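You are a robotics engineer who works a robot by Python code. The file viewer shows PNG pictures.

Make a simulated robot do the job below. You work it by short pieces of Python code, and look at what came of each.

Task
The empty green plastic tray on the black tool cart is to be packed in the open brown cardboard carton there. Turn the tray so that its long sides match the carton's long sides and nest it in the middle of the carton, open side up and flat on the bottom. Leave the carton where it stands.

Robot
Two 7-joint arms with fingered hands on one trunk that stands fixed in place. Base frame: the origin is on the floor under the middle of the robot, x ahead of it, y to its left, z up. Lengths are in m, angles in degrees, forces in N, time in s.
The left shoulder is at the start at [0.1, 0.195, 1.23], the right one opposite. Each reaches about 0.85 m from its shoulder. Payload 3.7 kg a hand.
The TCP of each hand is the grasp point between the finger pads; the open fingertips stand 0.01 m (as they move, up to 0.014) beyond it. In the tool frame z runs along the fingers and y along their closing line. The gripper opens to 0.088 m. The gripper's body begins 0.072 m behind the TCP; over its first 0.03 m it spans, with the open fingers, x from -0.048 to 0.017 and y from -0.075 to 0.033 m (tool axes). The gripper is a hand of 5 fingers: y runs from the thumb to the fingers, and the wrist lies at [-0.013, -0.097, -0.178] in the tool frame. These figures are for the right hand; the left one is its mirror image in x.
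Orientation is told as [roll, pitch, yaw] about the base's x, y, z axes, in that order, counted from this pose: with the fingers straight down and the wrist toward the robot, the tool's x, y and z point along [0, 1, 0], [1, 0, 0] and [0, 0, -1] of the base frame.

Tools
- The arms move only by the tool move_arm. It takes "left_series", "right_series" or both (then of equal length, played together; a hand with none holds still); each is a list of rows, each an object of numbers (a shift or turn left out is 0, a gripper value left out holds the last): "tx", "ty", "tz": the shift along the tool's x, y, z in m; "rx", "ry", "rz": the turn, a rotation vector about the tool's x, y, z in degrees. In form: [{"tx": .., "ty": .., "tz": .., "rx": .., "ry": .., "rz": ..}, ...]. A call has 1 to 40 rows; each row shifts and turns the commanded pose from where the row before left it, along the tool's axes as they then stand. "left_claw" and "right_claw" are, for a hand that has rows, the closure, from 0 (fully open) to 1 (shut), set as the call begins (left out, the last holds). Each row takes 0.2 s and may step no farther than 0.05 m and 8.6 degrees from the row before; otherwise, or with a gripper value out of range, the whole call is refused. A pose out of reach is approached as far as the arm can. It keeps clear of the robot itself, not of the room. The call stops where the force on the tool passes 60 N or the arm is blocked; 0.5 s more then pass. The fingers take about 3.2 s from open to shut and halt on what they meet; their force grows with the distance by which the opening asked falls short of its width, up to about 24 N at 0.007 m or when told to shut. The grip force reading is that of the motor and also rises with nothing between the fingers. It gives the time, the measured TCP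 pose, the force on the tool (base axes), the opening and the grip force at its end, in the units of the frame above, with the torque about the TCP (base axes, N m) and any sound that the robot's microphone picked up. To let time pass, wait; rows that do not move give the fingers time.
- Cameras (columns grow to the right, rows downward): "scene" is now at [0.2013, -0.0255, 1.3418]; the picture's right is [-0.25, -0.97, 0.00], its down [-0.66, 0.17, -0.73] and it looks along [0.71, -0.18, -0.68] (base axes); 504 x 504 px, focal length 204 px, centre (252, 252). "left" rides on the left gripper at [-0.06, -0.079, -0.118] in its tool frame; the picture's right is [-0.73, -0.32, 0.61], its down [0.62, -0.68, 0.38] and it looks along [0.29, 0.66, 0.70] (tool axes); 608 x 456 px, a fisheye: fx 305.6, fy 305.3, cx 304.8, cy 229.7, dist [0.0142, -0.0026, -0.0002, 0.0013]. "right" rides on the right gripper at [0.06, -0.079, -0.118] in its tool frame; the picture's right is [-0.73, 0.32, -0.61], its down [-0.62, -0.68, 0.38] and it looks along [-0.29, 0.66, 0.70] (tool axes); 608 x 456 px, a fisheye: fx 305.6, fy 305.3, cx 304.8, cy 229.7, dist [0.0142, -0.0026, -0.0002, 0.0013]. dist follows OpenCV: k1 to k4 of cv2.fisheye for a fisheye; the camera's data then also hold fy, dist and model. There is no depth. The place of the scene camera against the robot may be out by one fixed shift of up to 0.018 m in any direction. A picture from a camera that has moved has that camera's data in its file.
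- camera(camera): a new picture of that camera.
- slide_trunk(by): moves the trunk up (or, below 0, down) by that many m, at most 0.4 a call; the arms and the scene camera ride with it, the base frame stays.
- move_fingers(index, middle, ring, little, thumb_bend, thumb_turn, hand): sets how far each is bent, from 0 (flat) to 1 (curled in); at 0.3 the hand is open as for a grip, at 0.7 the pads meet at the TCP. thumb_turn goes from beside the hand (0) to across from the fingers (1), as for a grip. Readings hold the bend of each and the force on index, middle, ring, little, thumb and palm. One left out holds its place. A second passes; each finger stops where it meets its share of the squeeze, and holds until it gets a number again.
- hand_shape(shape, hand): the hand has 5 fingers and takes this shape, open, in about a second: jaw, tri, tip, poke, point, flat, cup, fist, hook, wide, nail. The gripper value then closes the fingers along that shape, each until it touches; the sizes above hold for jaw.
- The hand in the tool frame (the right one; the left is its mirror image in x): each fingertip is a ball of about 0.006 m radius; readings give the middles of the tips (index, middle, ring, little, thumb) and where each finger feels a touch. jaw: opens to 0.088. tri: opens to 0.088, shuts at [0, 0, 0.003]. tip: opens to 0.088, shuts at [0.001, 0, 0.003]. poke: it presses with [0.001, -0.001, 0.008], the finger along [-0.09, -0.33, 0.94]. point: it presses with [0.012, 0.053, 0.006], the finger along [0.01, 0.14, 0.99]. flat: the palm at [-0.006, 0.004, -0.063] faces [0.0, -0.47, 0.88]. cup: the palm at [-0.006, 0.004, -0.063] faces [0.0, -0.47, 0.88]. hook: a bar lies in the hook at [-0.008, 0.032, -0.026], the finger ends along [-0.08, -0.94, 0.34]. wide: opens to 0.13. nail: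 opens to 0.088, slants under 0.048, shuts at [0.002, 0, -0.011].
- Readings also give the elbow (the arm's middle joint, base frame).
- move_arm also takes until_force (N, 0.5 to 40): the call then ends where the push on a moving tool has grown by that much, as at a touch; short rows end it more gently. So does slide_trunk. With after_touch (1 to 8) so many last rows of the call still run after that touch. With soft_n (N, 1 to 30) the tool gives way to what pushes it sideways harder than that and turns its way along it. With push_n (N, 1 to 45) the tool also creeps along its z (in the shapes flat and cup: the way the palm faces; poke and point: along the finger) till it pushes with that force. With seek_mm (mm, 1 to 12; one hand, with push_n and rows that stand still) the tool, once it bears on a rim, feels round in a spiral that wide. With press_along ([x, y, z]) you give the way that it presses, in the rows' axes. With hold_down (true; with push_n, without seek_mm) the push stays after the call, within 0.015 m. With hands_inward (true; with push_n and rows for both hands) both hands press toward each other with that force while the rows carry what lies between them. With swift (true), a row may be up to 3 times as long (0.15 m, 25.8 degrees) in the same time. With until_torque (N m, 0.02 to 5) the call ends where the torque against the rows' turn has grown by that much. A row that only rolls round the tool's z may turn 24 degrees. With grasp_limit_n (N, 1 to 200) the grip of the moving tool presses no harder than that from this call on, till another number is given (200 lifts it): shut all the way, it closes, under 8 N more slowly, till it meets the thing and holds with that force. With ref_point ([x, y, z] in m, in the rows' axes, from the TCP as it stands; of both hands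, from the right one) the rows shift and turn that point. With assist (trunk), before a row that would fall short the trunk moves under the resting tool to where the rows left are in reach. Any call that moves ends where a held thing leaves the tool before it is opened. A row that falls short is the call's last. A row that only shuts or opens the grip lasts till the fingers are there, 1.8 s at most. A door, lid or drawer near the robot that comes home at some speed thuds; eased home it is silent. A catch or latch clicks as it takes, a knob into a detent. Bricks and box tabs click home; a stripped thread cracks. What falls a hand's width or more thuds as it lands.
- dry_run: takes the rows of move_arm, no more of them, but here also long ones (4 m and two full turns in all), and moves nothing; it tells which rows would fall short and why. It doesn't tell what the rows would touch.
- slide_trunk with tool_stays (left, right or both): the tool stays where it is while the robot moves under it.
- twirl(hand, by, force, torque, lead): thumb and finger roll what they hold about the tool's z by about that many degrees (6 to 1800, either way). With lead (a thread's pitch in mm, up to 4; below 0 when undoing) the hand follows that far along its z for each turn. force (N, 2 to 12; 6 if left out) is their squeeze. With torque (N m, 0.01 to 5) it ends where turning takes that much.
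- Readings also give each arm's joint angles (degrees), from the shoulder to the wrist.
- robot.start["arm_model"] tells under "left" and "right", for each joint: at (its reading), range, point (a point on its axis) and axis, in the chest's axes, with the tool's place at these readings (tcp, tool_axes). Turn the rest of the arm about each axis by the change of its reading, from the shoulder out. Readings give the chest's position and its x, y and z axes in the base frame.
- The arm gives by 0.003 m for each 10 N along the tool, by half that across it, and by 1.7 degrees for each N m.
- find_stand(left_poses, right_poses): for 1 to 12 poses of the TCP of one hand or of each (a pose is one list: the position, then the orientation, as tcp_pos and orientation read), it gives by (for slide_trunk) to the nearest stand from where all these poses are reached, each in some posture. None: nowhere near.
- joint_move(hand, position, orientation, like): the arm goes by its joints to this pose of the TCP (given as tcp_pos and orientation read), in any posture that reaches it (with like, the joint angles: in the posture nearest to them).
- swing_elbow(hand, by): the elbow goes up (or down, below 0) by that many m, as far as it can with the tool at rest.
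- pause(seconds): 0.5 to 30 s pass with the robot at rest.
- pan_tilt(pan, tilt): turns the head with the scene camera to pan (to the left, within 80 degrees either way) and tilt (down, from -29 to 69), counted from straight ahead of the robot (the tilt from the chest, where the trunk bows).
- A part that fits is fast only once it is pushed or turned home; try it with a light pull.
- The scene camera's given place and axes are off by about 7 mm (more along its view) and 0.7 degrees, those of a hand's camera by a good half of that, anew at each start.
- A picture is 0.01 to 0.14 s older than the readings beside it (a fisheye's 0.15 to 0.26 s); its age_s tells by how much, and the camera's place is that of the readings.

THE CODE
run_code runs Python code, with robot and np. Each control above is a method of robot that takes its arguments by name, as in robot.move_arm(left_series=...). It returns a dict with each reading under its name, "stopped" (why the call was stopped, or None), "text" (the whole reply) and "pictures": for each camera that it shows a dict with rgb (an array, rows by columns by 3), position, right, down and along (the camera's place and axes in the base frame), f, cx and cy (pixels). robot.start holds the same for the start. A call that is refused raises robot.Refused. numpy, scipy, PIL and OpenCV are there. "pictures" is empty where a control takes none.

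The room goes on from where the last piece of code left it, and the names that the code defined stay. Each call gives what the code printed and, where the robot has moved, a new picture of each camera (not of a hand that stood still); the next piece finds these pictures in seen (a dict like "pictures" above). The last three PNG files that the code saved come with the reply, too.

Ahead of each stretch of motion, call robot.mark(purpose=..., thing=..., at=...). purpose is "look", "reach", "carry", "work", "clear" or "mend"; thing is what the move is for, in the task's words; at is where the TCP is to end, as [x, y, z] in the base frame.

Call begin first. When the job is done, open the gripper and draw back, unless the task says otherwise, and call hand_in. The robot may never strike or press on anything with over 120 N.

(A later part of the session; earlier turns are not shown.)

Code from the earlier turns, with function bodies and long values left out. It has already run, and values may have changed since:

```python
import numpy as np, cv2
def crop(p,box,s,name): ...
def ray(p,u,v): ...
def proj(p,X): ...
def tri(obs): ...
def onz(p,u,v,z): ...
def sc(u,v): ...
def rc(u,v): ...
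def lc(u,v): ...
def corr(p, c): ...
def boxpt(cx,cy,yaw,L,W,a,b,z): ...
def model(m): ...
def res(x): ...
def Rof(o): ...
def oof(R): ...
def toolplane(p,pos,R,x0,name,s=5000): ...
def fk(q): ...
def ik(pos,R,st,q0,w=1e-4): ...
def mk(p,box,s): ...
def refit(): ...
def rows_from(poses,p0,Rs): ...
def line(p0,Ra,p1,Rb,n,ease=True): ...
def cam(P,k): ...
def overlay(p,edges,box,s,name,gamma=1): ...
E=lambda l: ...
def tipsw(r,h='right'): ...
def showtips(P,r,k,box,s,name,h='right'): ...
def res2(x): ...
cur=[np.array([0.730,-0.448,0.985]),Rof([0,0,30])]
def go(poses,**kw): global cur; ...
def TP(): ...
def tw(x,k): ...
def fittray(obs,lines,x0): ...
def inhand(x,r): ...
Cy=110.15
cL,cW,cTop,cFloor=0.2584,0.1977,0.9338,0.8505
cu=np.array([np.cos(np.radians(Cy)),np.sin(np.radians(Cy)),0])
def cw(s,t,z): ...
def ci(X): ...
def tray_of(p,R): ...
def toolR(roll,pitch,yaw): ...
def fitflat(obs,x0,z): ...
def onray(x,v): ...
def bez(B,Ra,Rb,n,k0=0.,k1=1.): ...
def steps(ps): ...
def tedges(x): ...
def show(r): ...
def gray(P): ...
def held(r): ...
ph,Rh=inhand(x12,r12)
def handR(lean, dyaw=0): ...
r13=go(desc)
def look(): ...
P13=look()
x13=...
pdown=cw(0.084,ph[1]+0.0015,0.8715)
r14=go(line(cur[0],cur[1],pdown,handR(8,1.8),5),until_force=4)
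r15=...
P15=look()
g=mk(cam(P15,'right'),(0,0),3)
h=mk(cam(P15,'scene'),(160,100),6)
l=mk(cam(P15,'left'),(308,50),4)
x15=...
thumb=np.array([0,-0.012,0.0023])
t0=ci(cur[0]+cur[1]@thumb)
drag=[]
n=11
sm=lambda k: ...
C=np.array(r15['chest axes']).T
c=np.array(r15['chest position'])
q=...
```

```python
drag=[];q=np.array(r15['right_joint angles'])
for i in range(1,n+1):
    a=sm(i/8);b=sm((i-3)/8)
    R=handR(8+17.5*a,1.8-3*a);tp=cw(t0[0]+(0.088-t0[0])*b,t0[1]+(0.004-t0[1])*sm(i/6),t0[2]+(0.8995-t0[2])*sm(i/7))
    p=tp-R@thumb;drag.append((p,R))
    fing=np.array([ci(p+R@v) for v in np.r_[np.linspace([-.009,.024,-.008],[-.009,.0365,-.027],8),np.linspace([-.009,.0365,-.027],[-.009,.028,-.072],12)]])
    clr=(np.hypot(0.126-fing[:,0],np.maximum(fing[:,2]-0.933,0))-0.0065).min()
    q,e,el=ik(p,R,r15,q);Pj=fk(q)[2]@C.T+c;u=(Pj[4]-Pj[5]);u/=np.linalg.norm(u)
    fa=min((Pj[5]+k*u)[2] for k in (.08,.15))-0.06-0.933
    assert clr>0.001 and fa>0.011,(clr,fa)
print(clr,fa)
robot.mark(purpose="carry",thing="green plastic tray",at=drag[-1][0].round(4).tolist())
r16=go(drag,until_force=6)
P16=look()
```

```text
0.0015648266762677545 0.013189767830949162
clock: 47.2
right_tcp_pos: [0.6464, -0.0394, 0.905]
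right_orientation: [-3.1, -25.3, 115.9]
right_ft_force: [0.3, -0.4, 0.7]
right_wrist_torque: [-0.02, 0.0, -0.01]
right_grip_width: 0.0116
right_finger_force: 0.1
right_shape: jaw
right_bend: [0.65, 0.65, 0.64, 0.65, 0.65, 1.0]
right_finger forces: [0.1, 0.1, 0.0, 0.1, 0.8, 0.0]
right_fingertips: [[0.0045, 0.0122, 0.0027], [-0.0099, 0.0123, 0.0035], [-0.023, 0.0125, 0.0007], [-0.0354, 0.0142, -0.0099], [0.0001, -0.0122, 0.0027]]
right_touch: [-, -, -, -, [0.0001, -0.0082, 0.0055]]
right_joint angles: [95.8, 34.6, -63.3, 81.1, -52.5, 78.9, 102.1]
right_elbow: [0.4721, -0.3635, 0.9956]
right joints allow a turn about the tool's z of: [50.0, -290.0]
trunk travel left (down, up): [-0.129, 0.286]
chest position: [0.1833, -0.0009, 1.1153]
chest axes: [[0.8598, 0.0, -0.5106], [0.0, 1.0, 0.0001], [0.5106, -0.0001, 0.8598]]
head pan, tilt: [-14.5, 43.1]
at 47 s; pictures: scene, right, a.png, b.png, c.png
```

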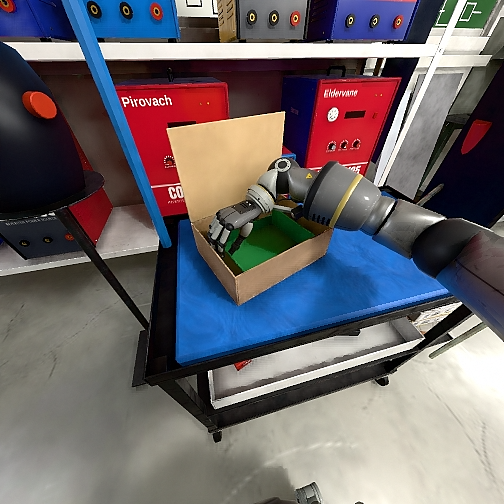

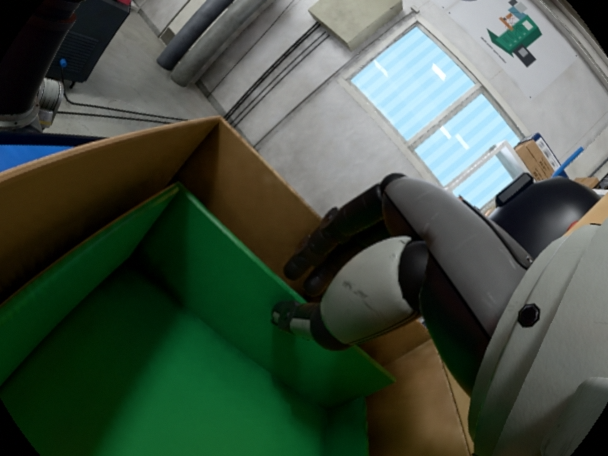

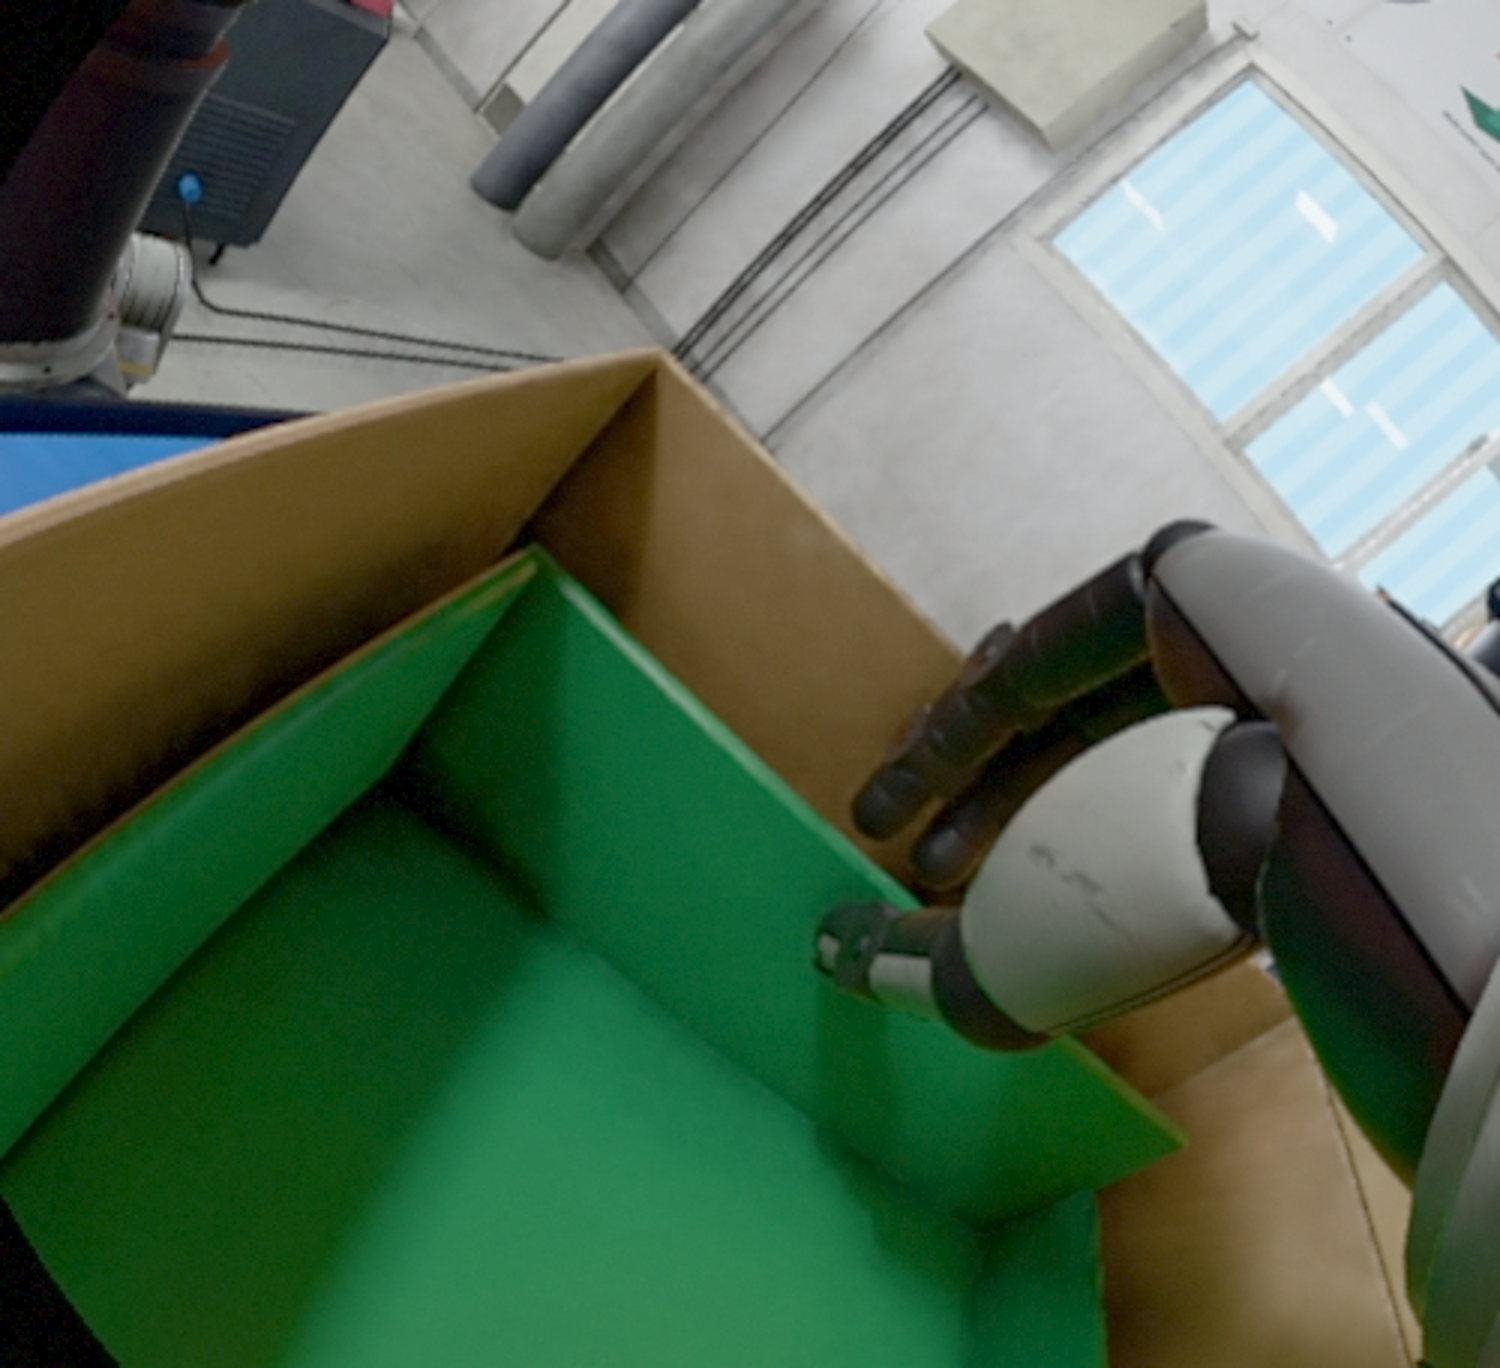

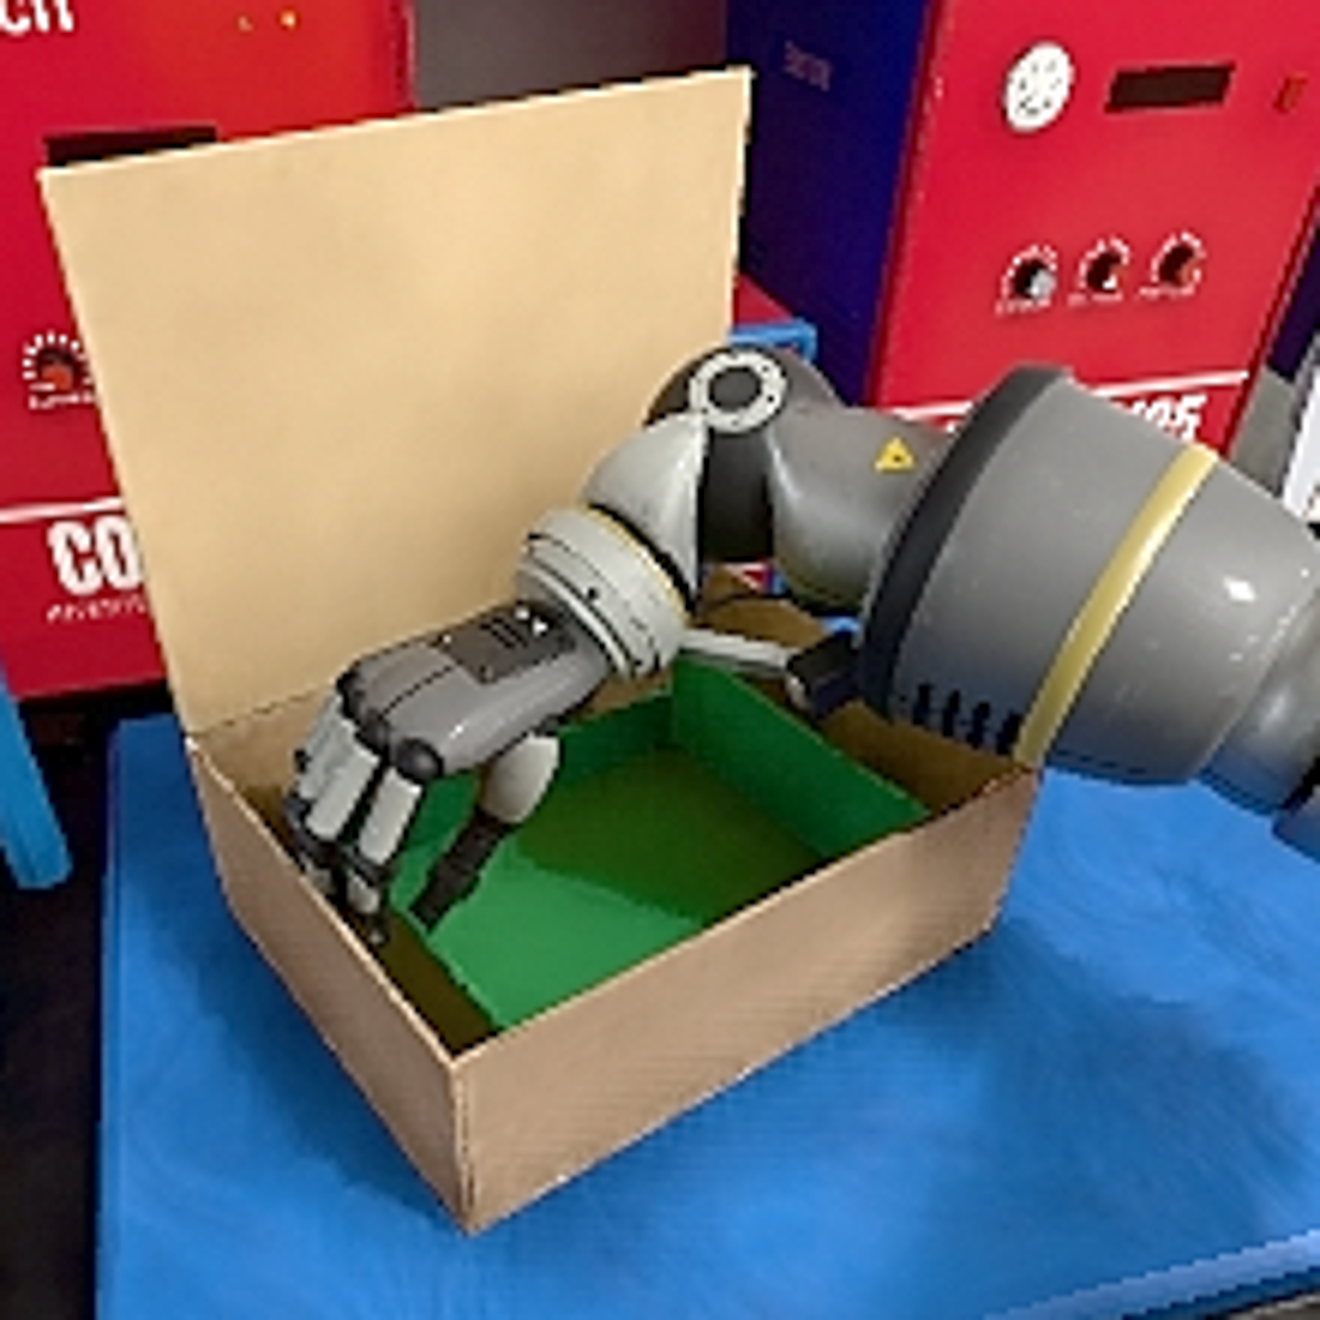

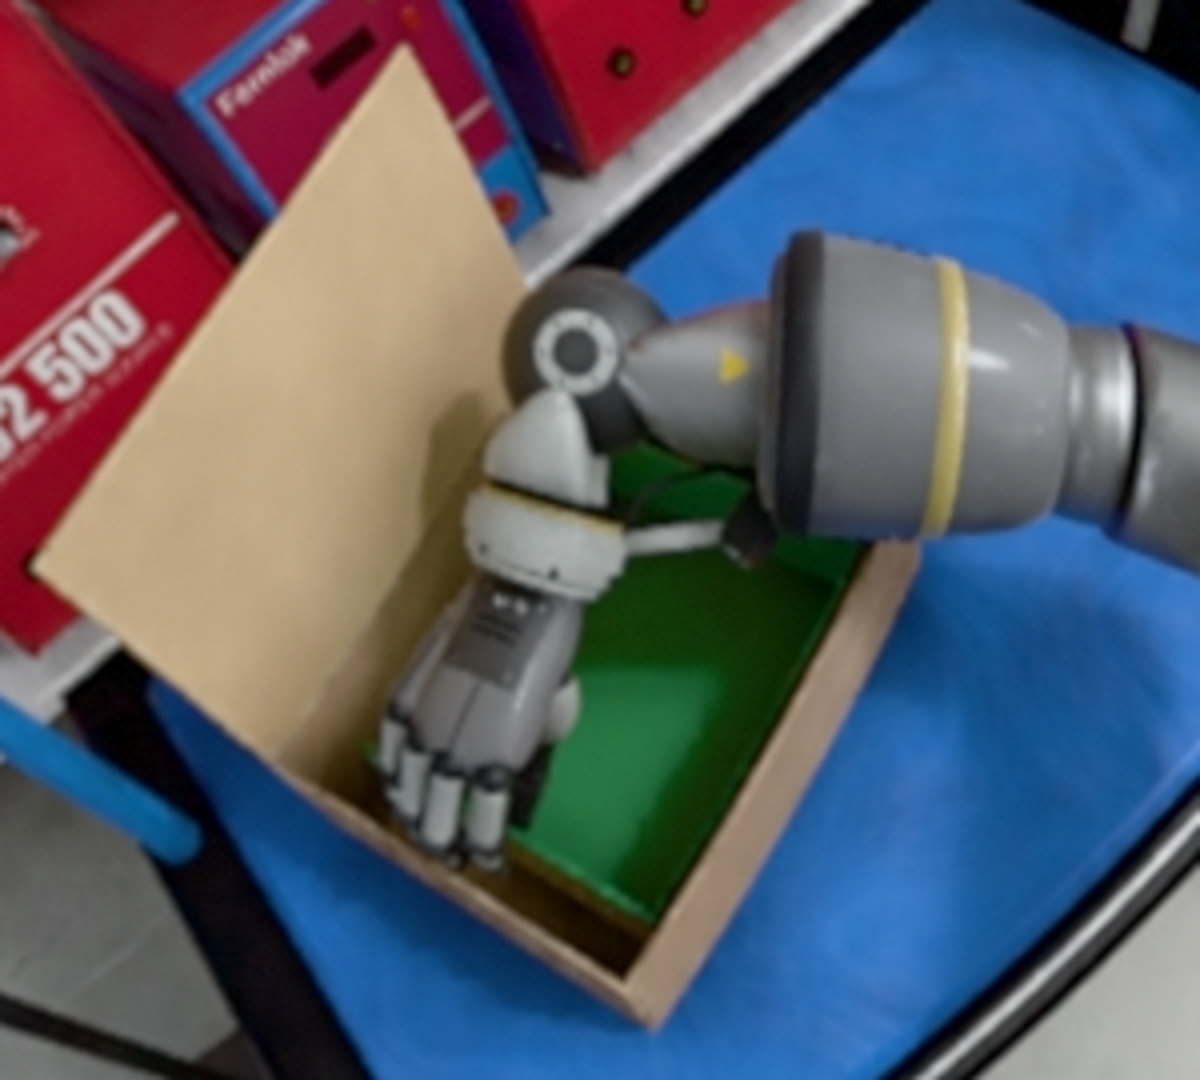

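```python
g=mk(cam(P16,'right'),(0,0),3);h=mk(cam(P16,'scene'),(160,100),6);l=mk(cam(P16,'left'),(308,50),4)
x16=fittray([('At',g(537,541),2),('Bt',g(1192,1140),2),('Bi',g(978,1229),2),('Bl',g(1100,1188),2),
 ('Ci',h(671,744),1),('Bt',l(362,747),1.5)],
 [(('At','Dt'),g(3,912),2),(('Bl','Cl'),g(1106,1365),2),(('Ct','Dt'),h(927,812),.7),(('Ct','Dt'),h(740,676),.7),(('At','Bt'),h(498,1028),.7)],np.r_[cw(0,0,.85),0,0,110])
print(ci(x16[:3]).round(4),x16[3:].round(1))
out1=line(cur[0],cur[1],cur[0]+[0,0,0.05]-0.007*cu,cur[1],4)
pout=np.array([0.62,-0.17,1.08])
out2=bez([out1[-1][0],out1[-1][0]+[0,0,0.08],pout],cur[1],Rof([0,-15,85]),14)
print(robot.dry_run(right_series=steps(out1+out2))['text'])
```

```text
res [ 1.1  1.3 -0.7 -2.   0.9  0.1 -0.7 -0.1  1.6 -0.2  1.6 -0.7 -0.1 -0.3
  0.  -0.6 -1.1]
[-0.0024  0.0033  0.8502] [ -0.6   0.3 109.3]
max step 0.0213 4.34
every row is in reach
right fingertips at the last pose, as now bent (base frame): [[0.616, -0.157, 1.08], [0.631, -0.159, 1.08], [0.644, -0.16, 1.082], [0.655, -0.162, 1.093], [0.619, -0.182, 1.074]]
at 47 s; pictures: scene
```

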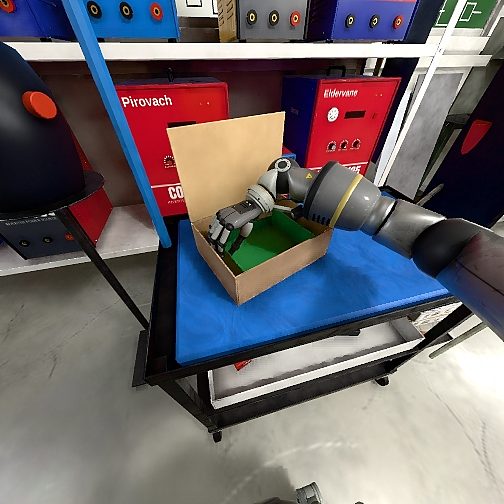

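```python
out1=line(cur[0],cur[1],cur[0]+[0,0,0.05]-0.015*cu,cur[1],4)
out2=bez([out1[-1][0],out1[-1][0]+[0,0,0.08],pout],cur[1],Rof([0,-15,85]),15)
robot.mark(purpose="clear",thing="green plastic tray",at=pout.tolist())
r17=go(out1)
if not r17['stopped']:r18=go(out2,right_claw=0.0)
P18=look()
```

```text
clock: 48.5
right_tcp_pos: [0.6523, -0.0544, 0.9578]
right_orientation: [-3.1, -25.3, 115.9]
right_ft_force: [-0.8, -0.4, -0.7]
right_wrist_torque: [0.02, 0.0, -0.01]
right_grip_width: 0.0111
right_finger_force: 0.1
right_shape: jaw
right_bend: [0.65, 0.65, 0.64, 0.65, 0.65, 1.0]
right_finger forces: [0.0, 0.0, 0.0, 0.0, 0.0, 0.0]
right_fingertips: [[0.0045, 0.0122, 0.0027], [-0.0099, 0.0123, 0.0035], [-0.023, 0.0125, 0.0007], [-0.0354, 0.0142, -0.0099], [-0.0002, -0.0125, 0.0031]]
right_joint angles: [100.4, 35.8, -61.4, 81.1, -49.9, 82.4, 105.8]
right_elbow: [0.473, -0.3676, 1.0214]
right joints allow a turn about the tool's z of: [50.0, -290.0]
trunk travel left (down, up): [-0.129, 0.286]
chest position: [0.1834, -0.0008, 1.1153]
chest axes: [[0.8597, 0.0, -0.5108], [0.0, 1.0, 0.0], [0.5108, 0.0, 0.8597]]
head pan, tilt: [-14.5, 43.1]
clock: 51.7
right_tcp_pos: [0.6191, -0.1699, 1.0796]
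right_orientation: [0.1, -15.4, 85.0]
right_ft_force: [-0.2, -0.3, 0.6]
right_wrist_torque: [0.0, 0.03, 0.02]
right_grip_width: 0.0811
right_finger_force: 0.0
right_shape: jaw
right_bend: [0.31, 0.3, 0.3, 0.32, 0.35, 0.97]
right_finger forces: [0.0, 0.0, 0.0, 0.1, 0.0, 0.0]
right_fingertips: [[0.0041, 0.048, 0.003], [-0.0095, 0.0504, 0.0046], [-0.0233, 0.0494, -0.0004], [-0.0355, 0.0463, -0.0147], [-0.0008, -0.0496, 0.0011]]
right_joint angles: [112.8, 59.6, -58.1, 101.3, -54.3, 75.6, 139.4]
right_elbow: [0.3924, -0.4699, 1.0943]
right joints allow a turn about the tool's z of: [30.0, -320.0]
trunk travel left (down, up): [-0.129, 0.286]
chest position: [0.1833, -0.0008, 1.1153]
chest axes: [[0.8598, 0.0, -0.5107], [0.0, 1.0, 0.0], [0.5107, 0.0, 0.8598]]
head pan, tilt: [-14.5, 43.1]
at 52 s; pictures: scene, right, a.png, b.png, c.png
```

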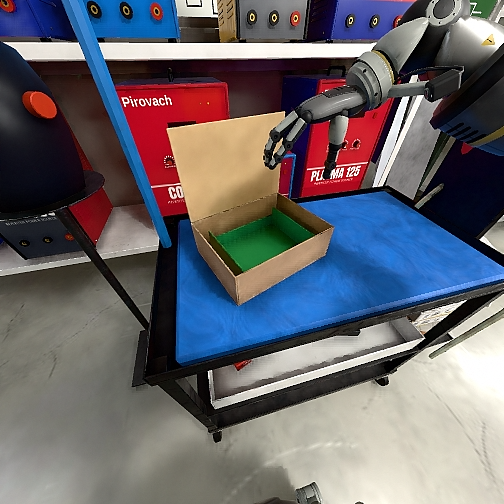

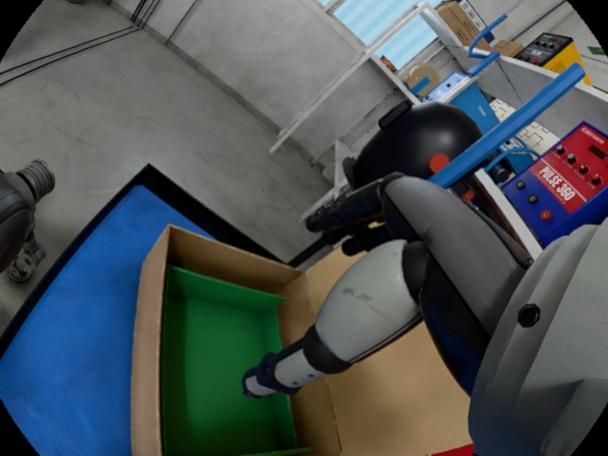

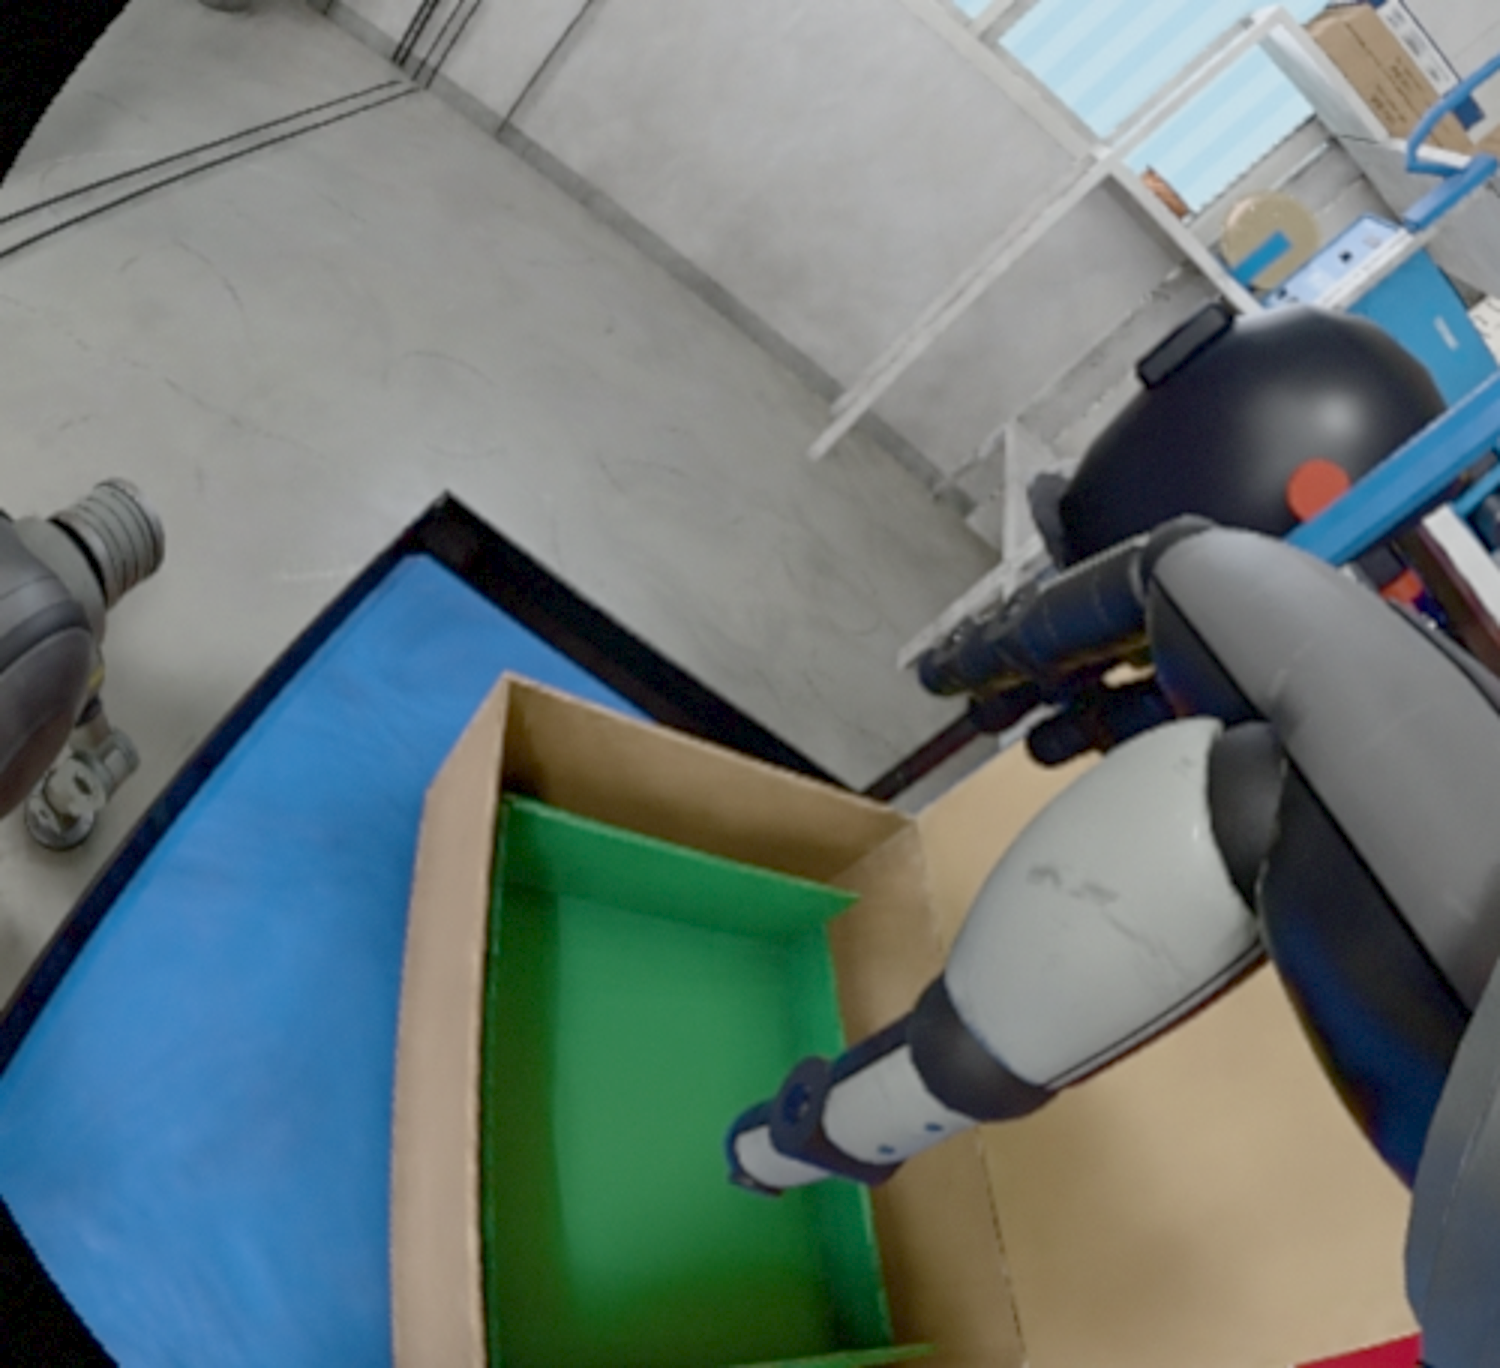

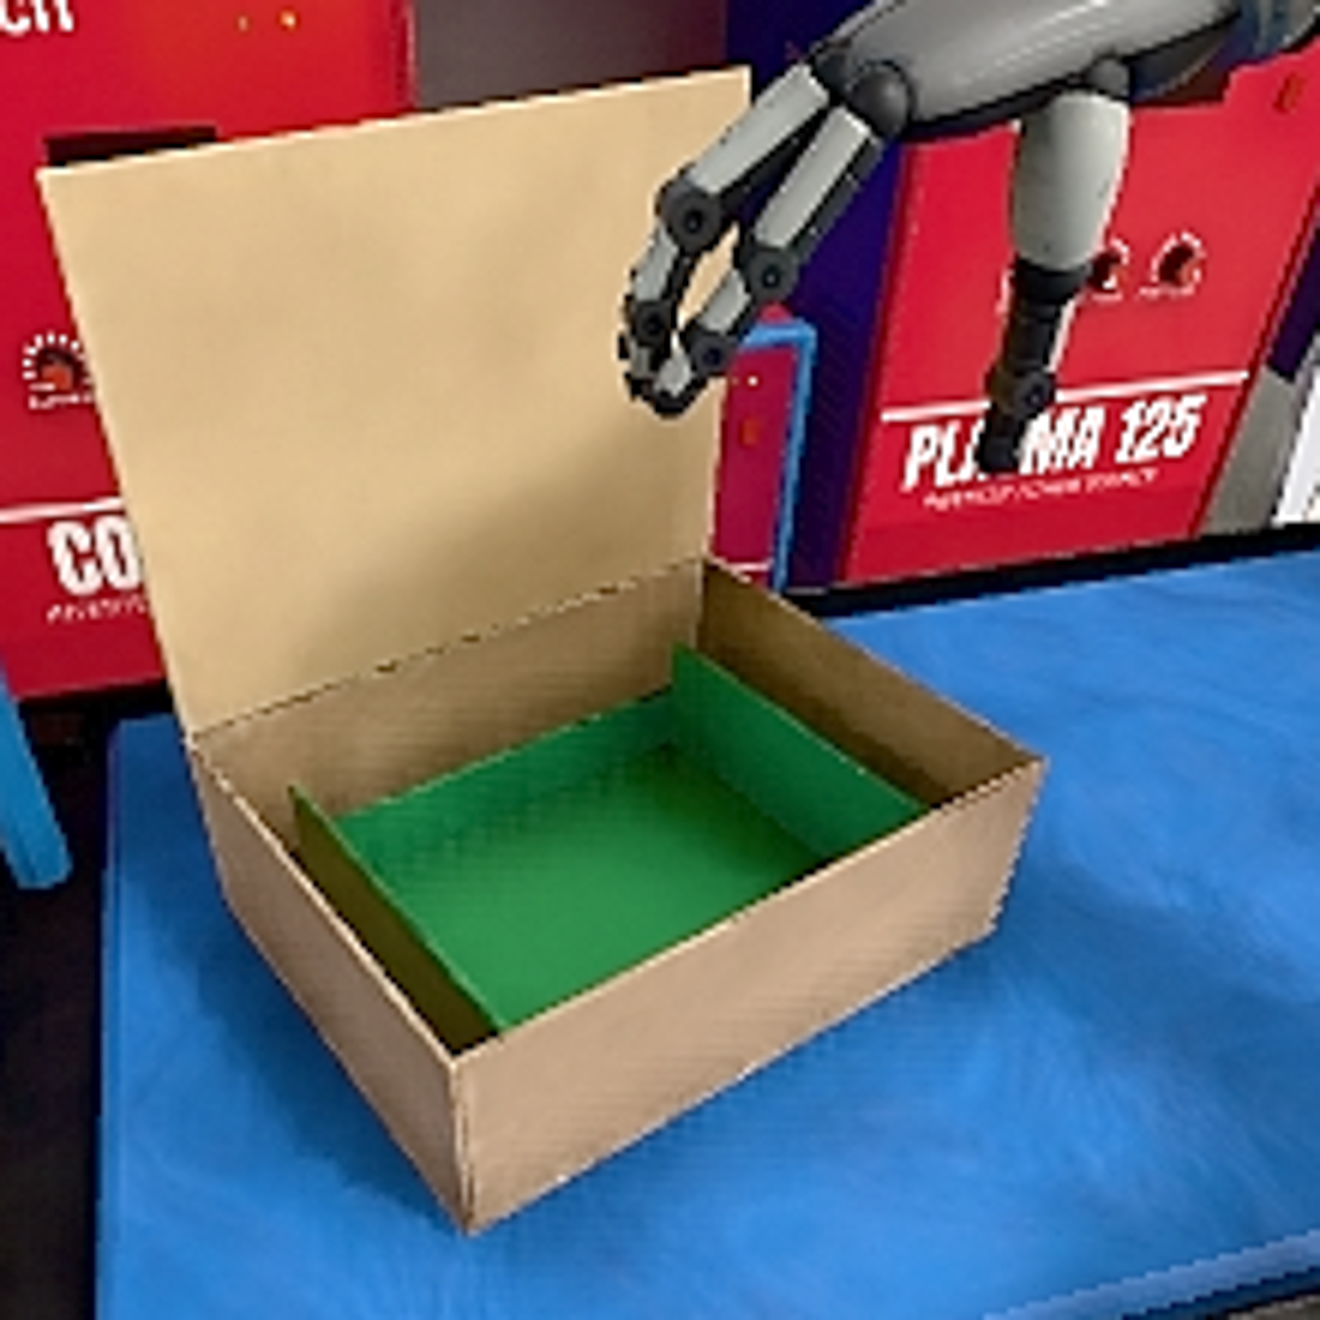

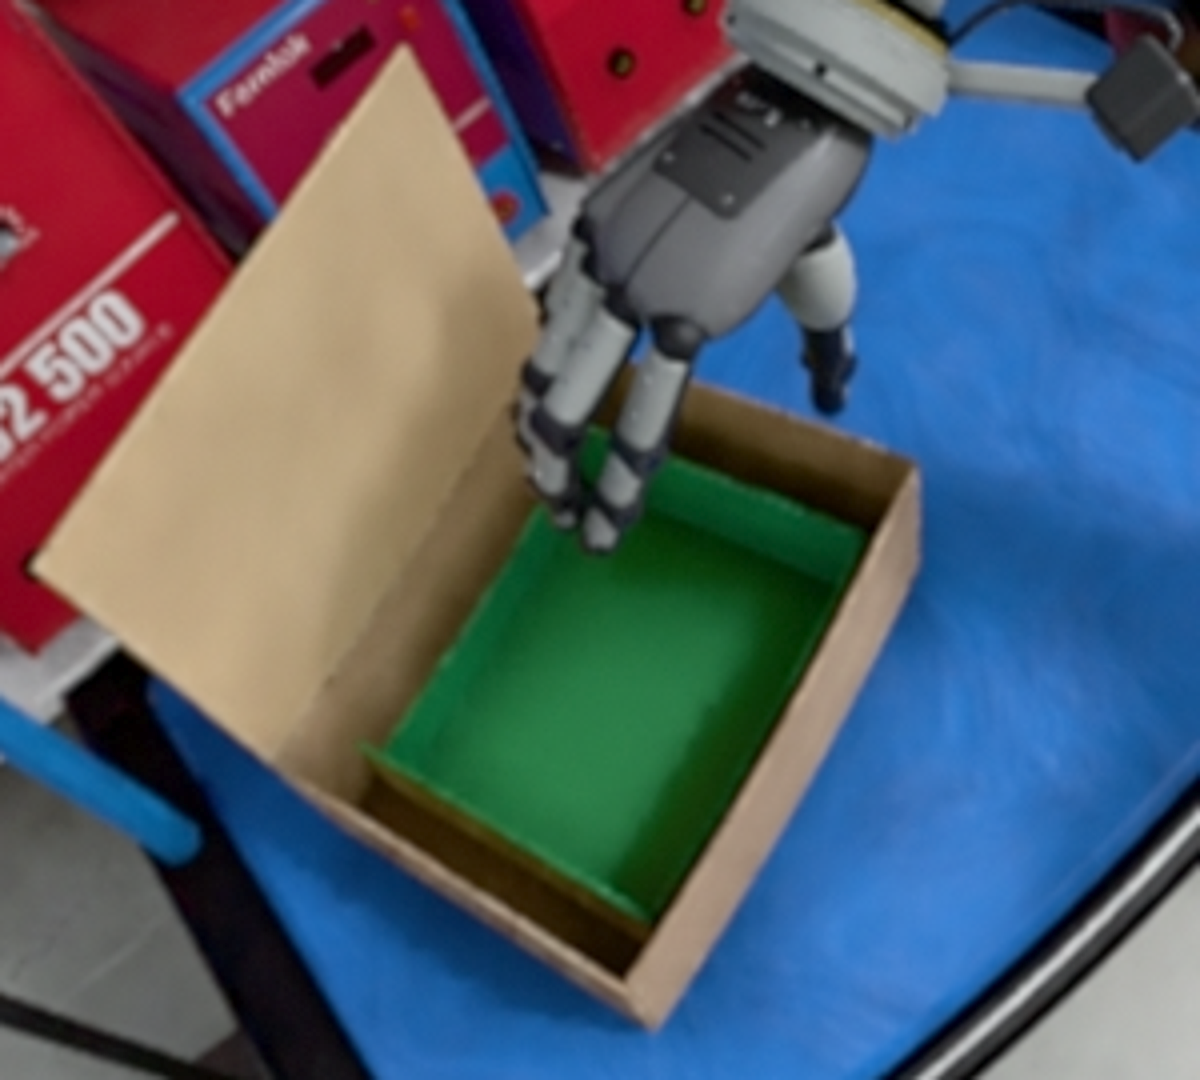

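```python
g=mk(cam(P18,'right'),(0,0),3);h=mk(cam(P18,'scene'),(160,100),6);l=mk(cam(P18,'left'),(308,50),4)
x18=fittray([('At',g(503,791),1.5),('Bt',g(862,896),1.5),('Ct',g(938,1352),1.5),('Bt',h(288,783),1),('Ct',h(679,640),1),('Ci',h(671,744),1),('Bt',l(361,746),1.5)],
 [(('Ct','Dt'),h(927,812),.7),(('At','Bt'),h(498,1028),.7)],x16)
print('tray in carton',ci(x18[:3]).round(4),x18[3:].round(1),'carton yaw',Cy)
print('carton corners',[ci(onz(*h(u,v),cTop)).round(4) for u,v in [(458,1066),(1050,760),(188,738)]],[ci(onz(*g(u,v),cTop)).round(4) for u,v in [(505,670),(921,818)]])
```

```text
res [ 1.3  0.4  0.1 -0.9 -0.1 -1.7  1.7  0.7  0.7  0.1  0.6 -0.6  0.9 -0.4
 -0.6 -0.3]
tray in carton [-4.000e-04  1.500e-03  8.508e-01] [-1.100e+00  1.000e-01  1.095e+02] carton yaw 110.15
carton corners [array([0.1283, 0.0986, 0.9338]), array([-0.1296,  0.0992,  0.9338]), array([ 0.129 , -0.1019,  0.9338])] [array([0.1286, 0.0997, 0.9338]), array([ 0.1277, -0.1011,  0.9338])]
at 52 s; pictures: none, as the robot has not moved
```

Request:
hand_in()

```text
Handed in.
```

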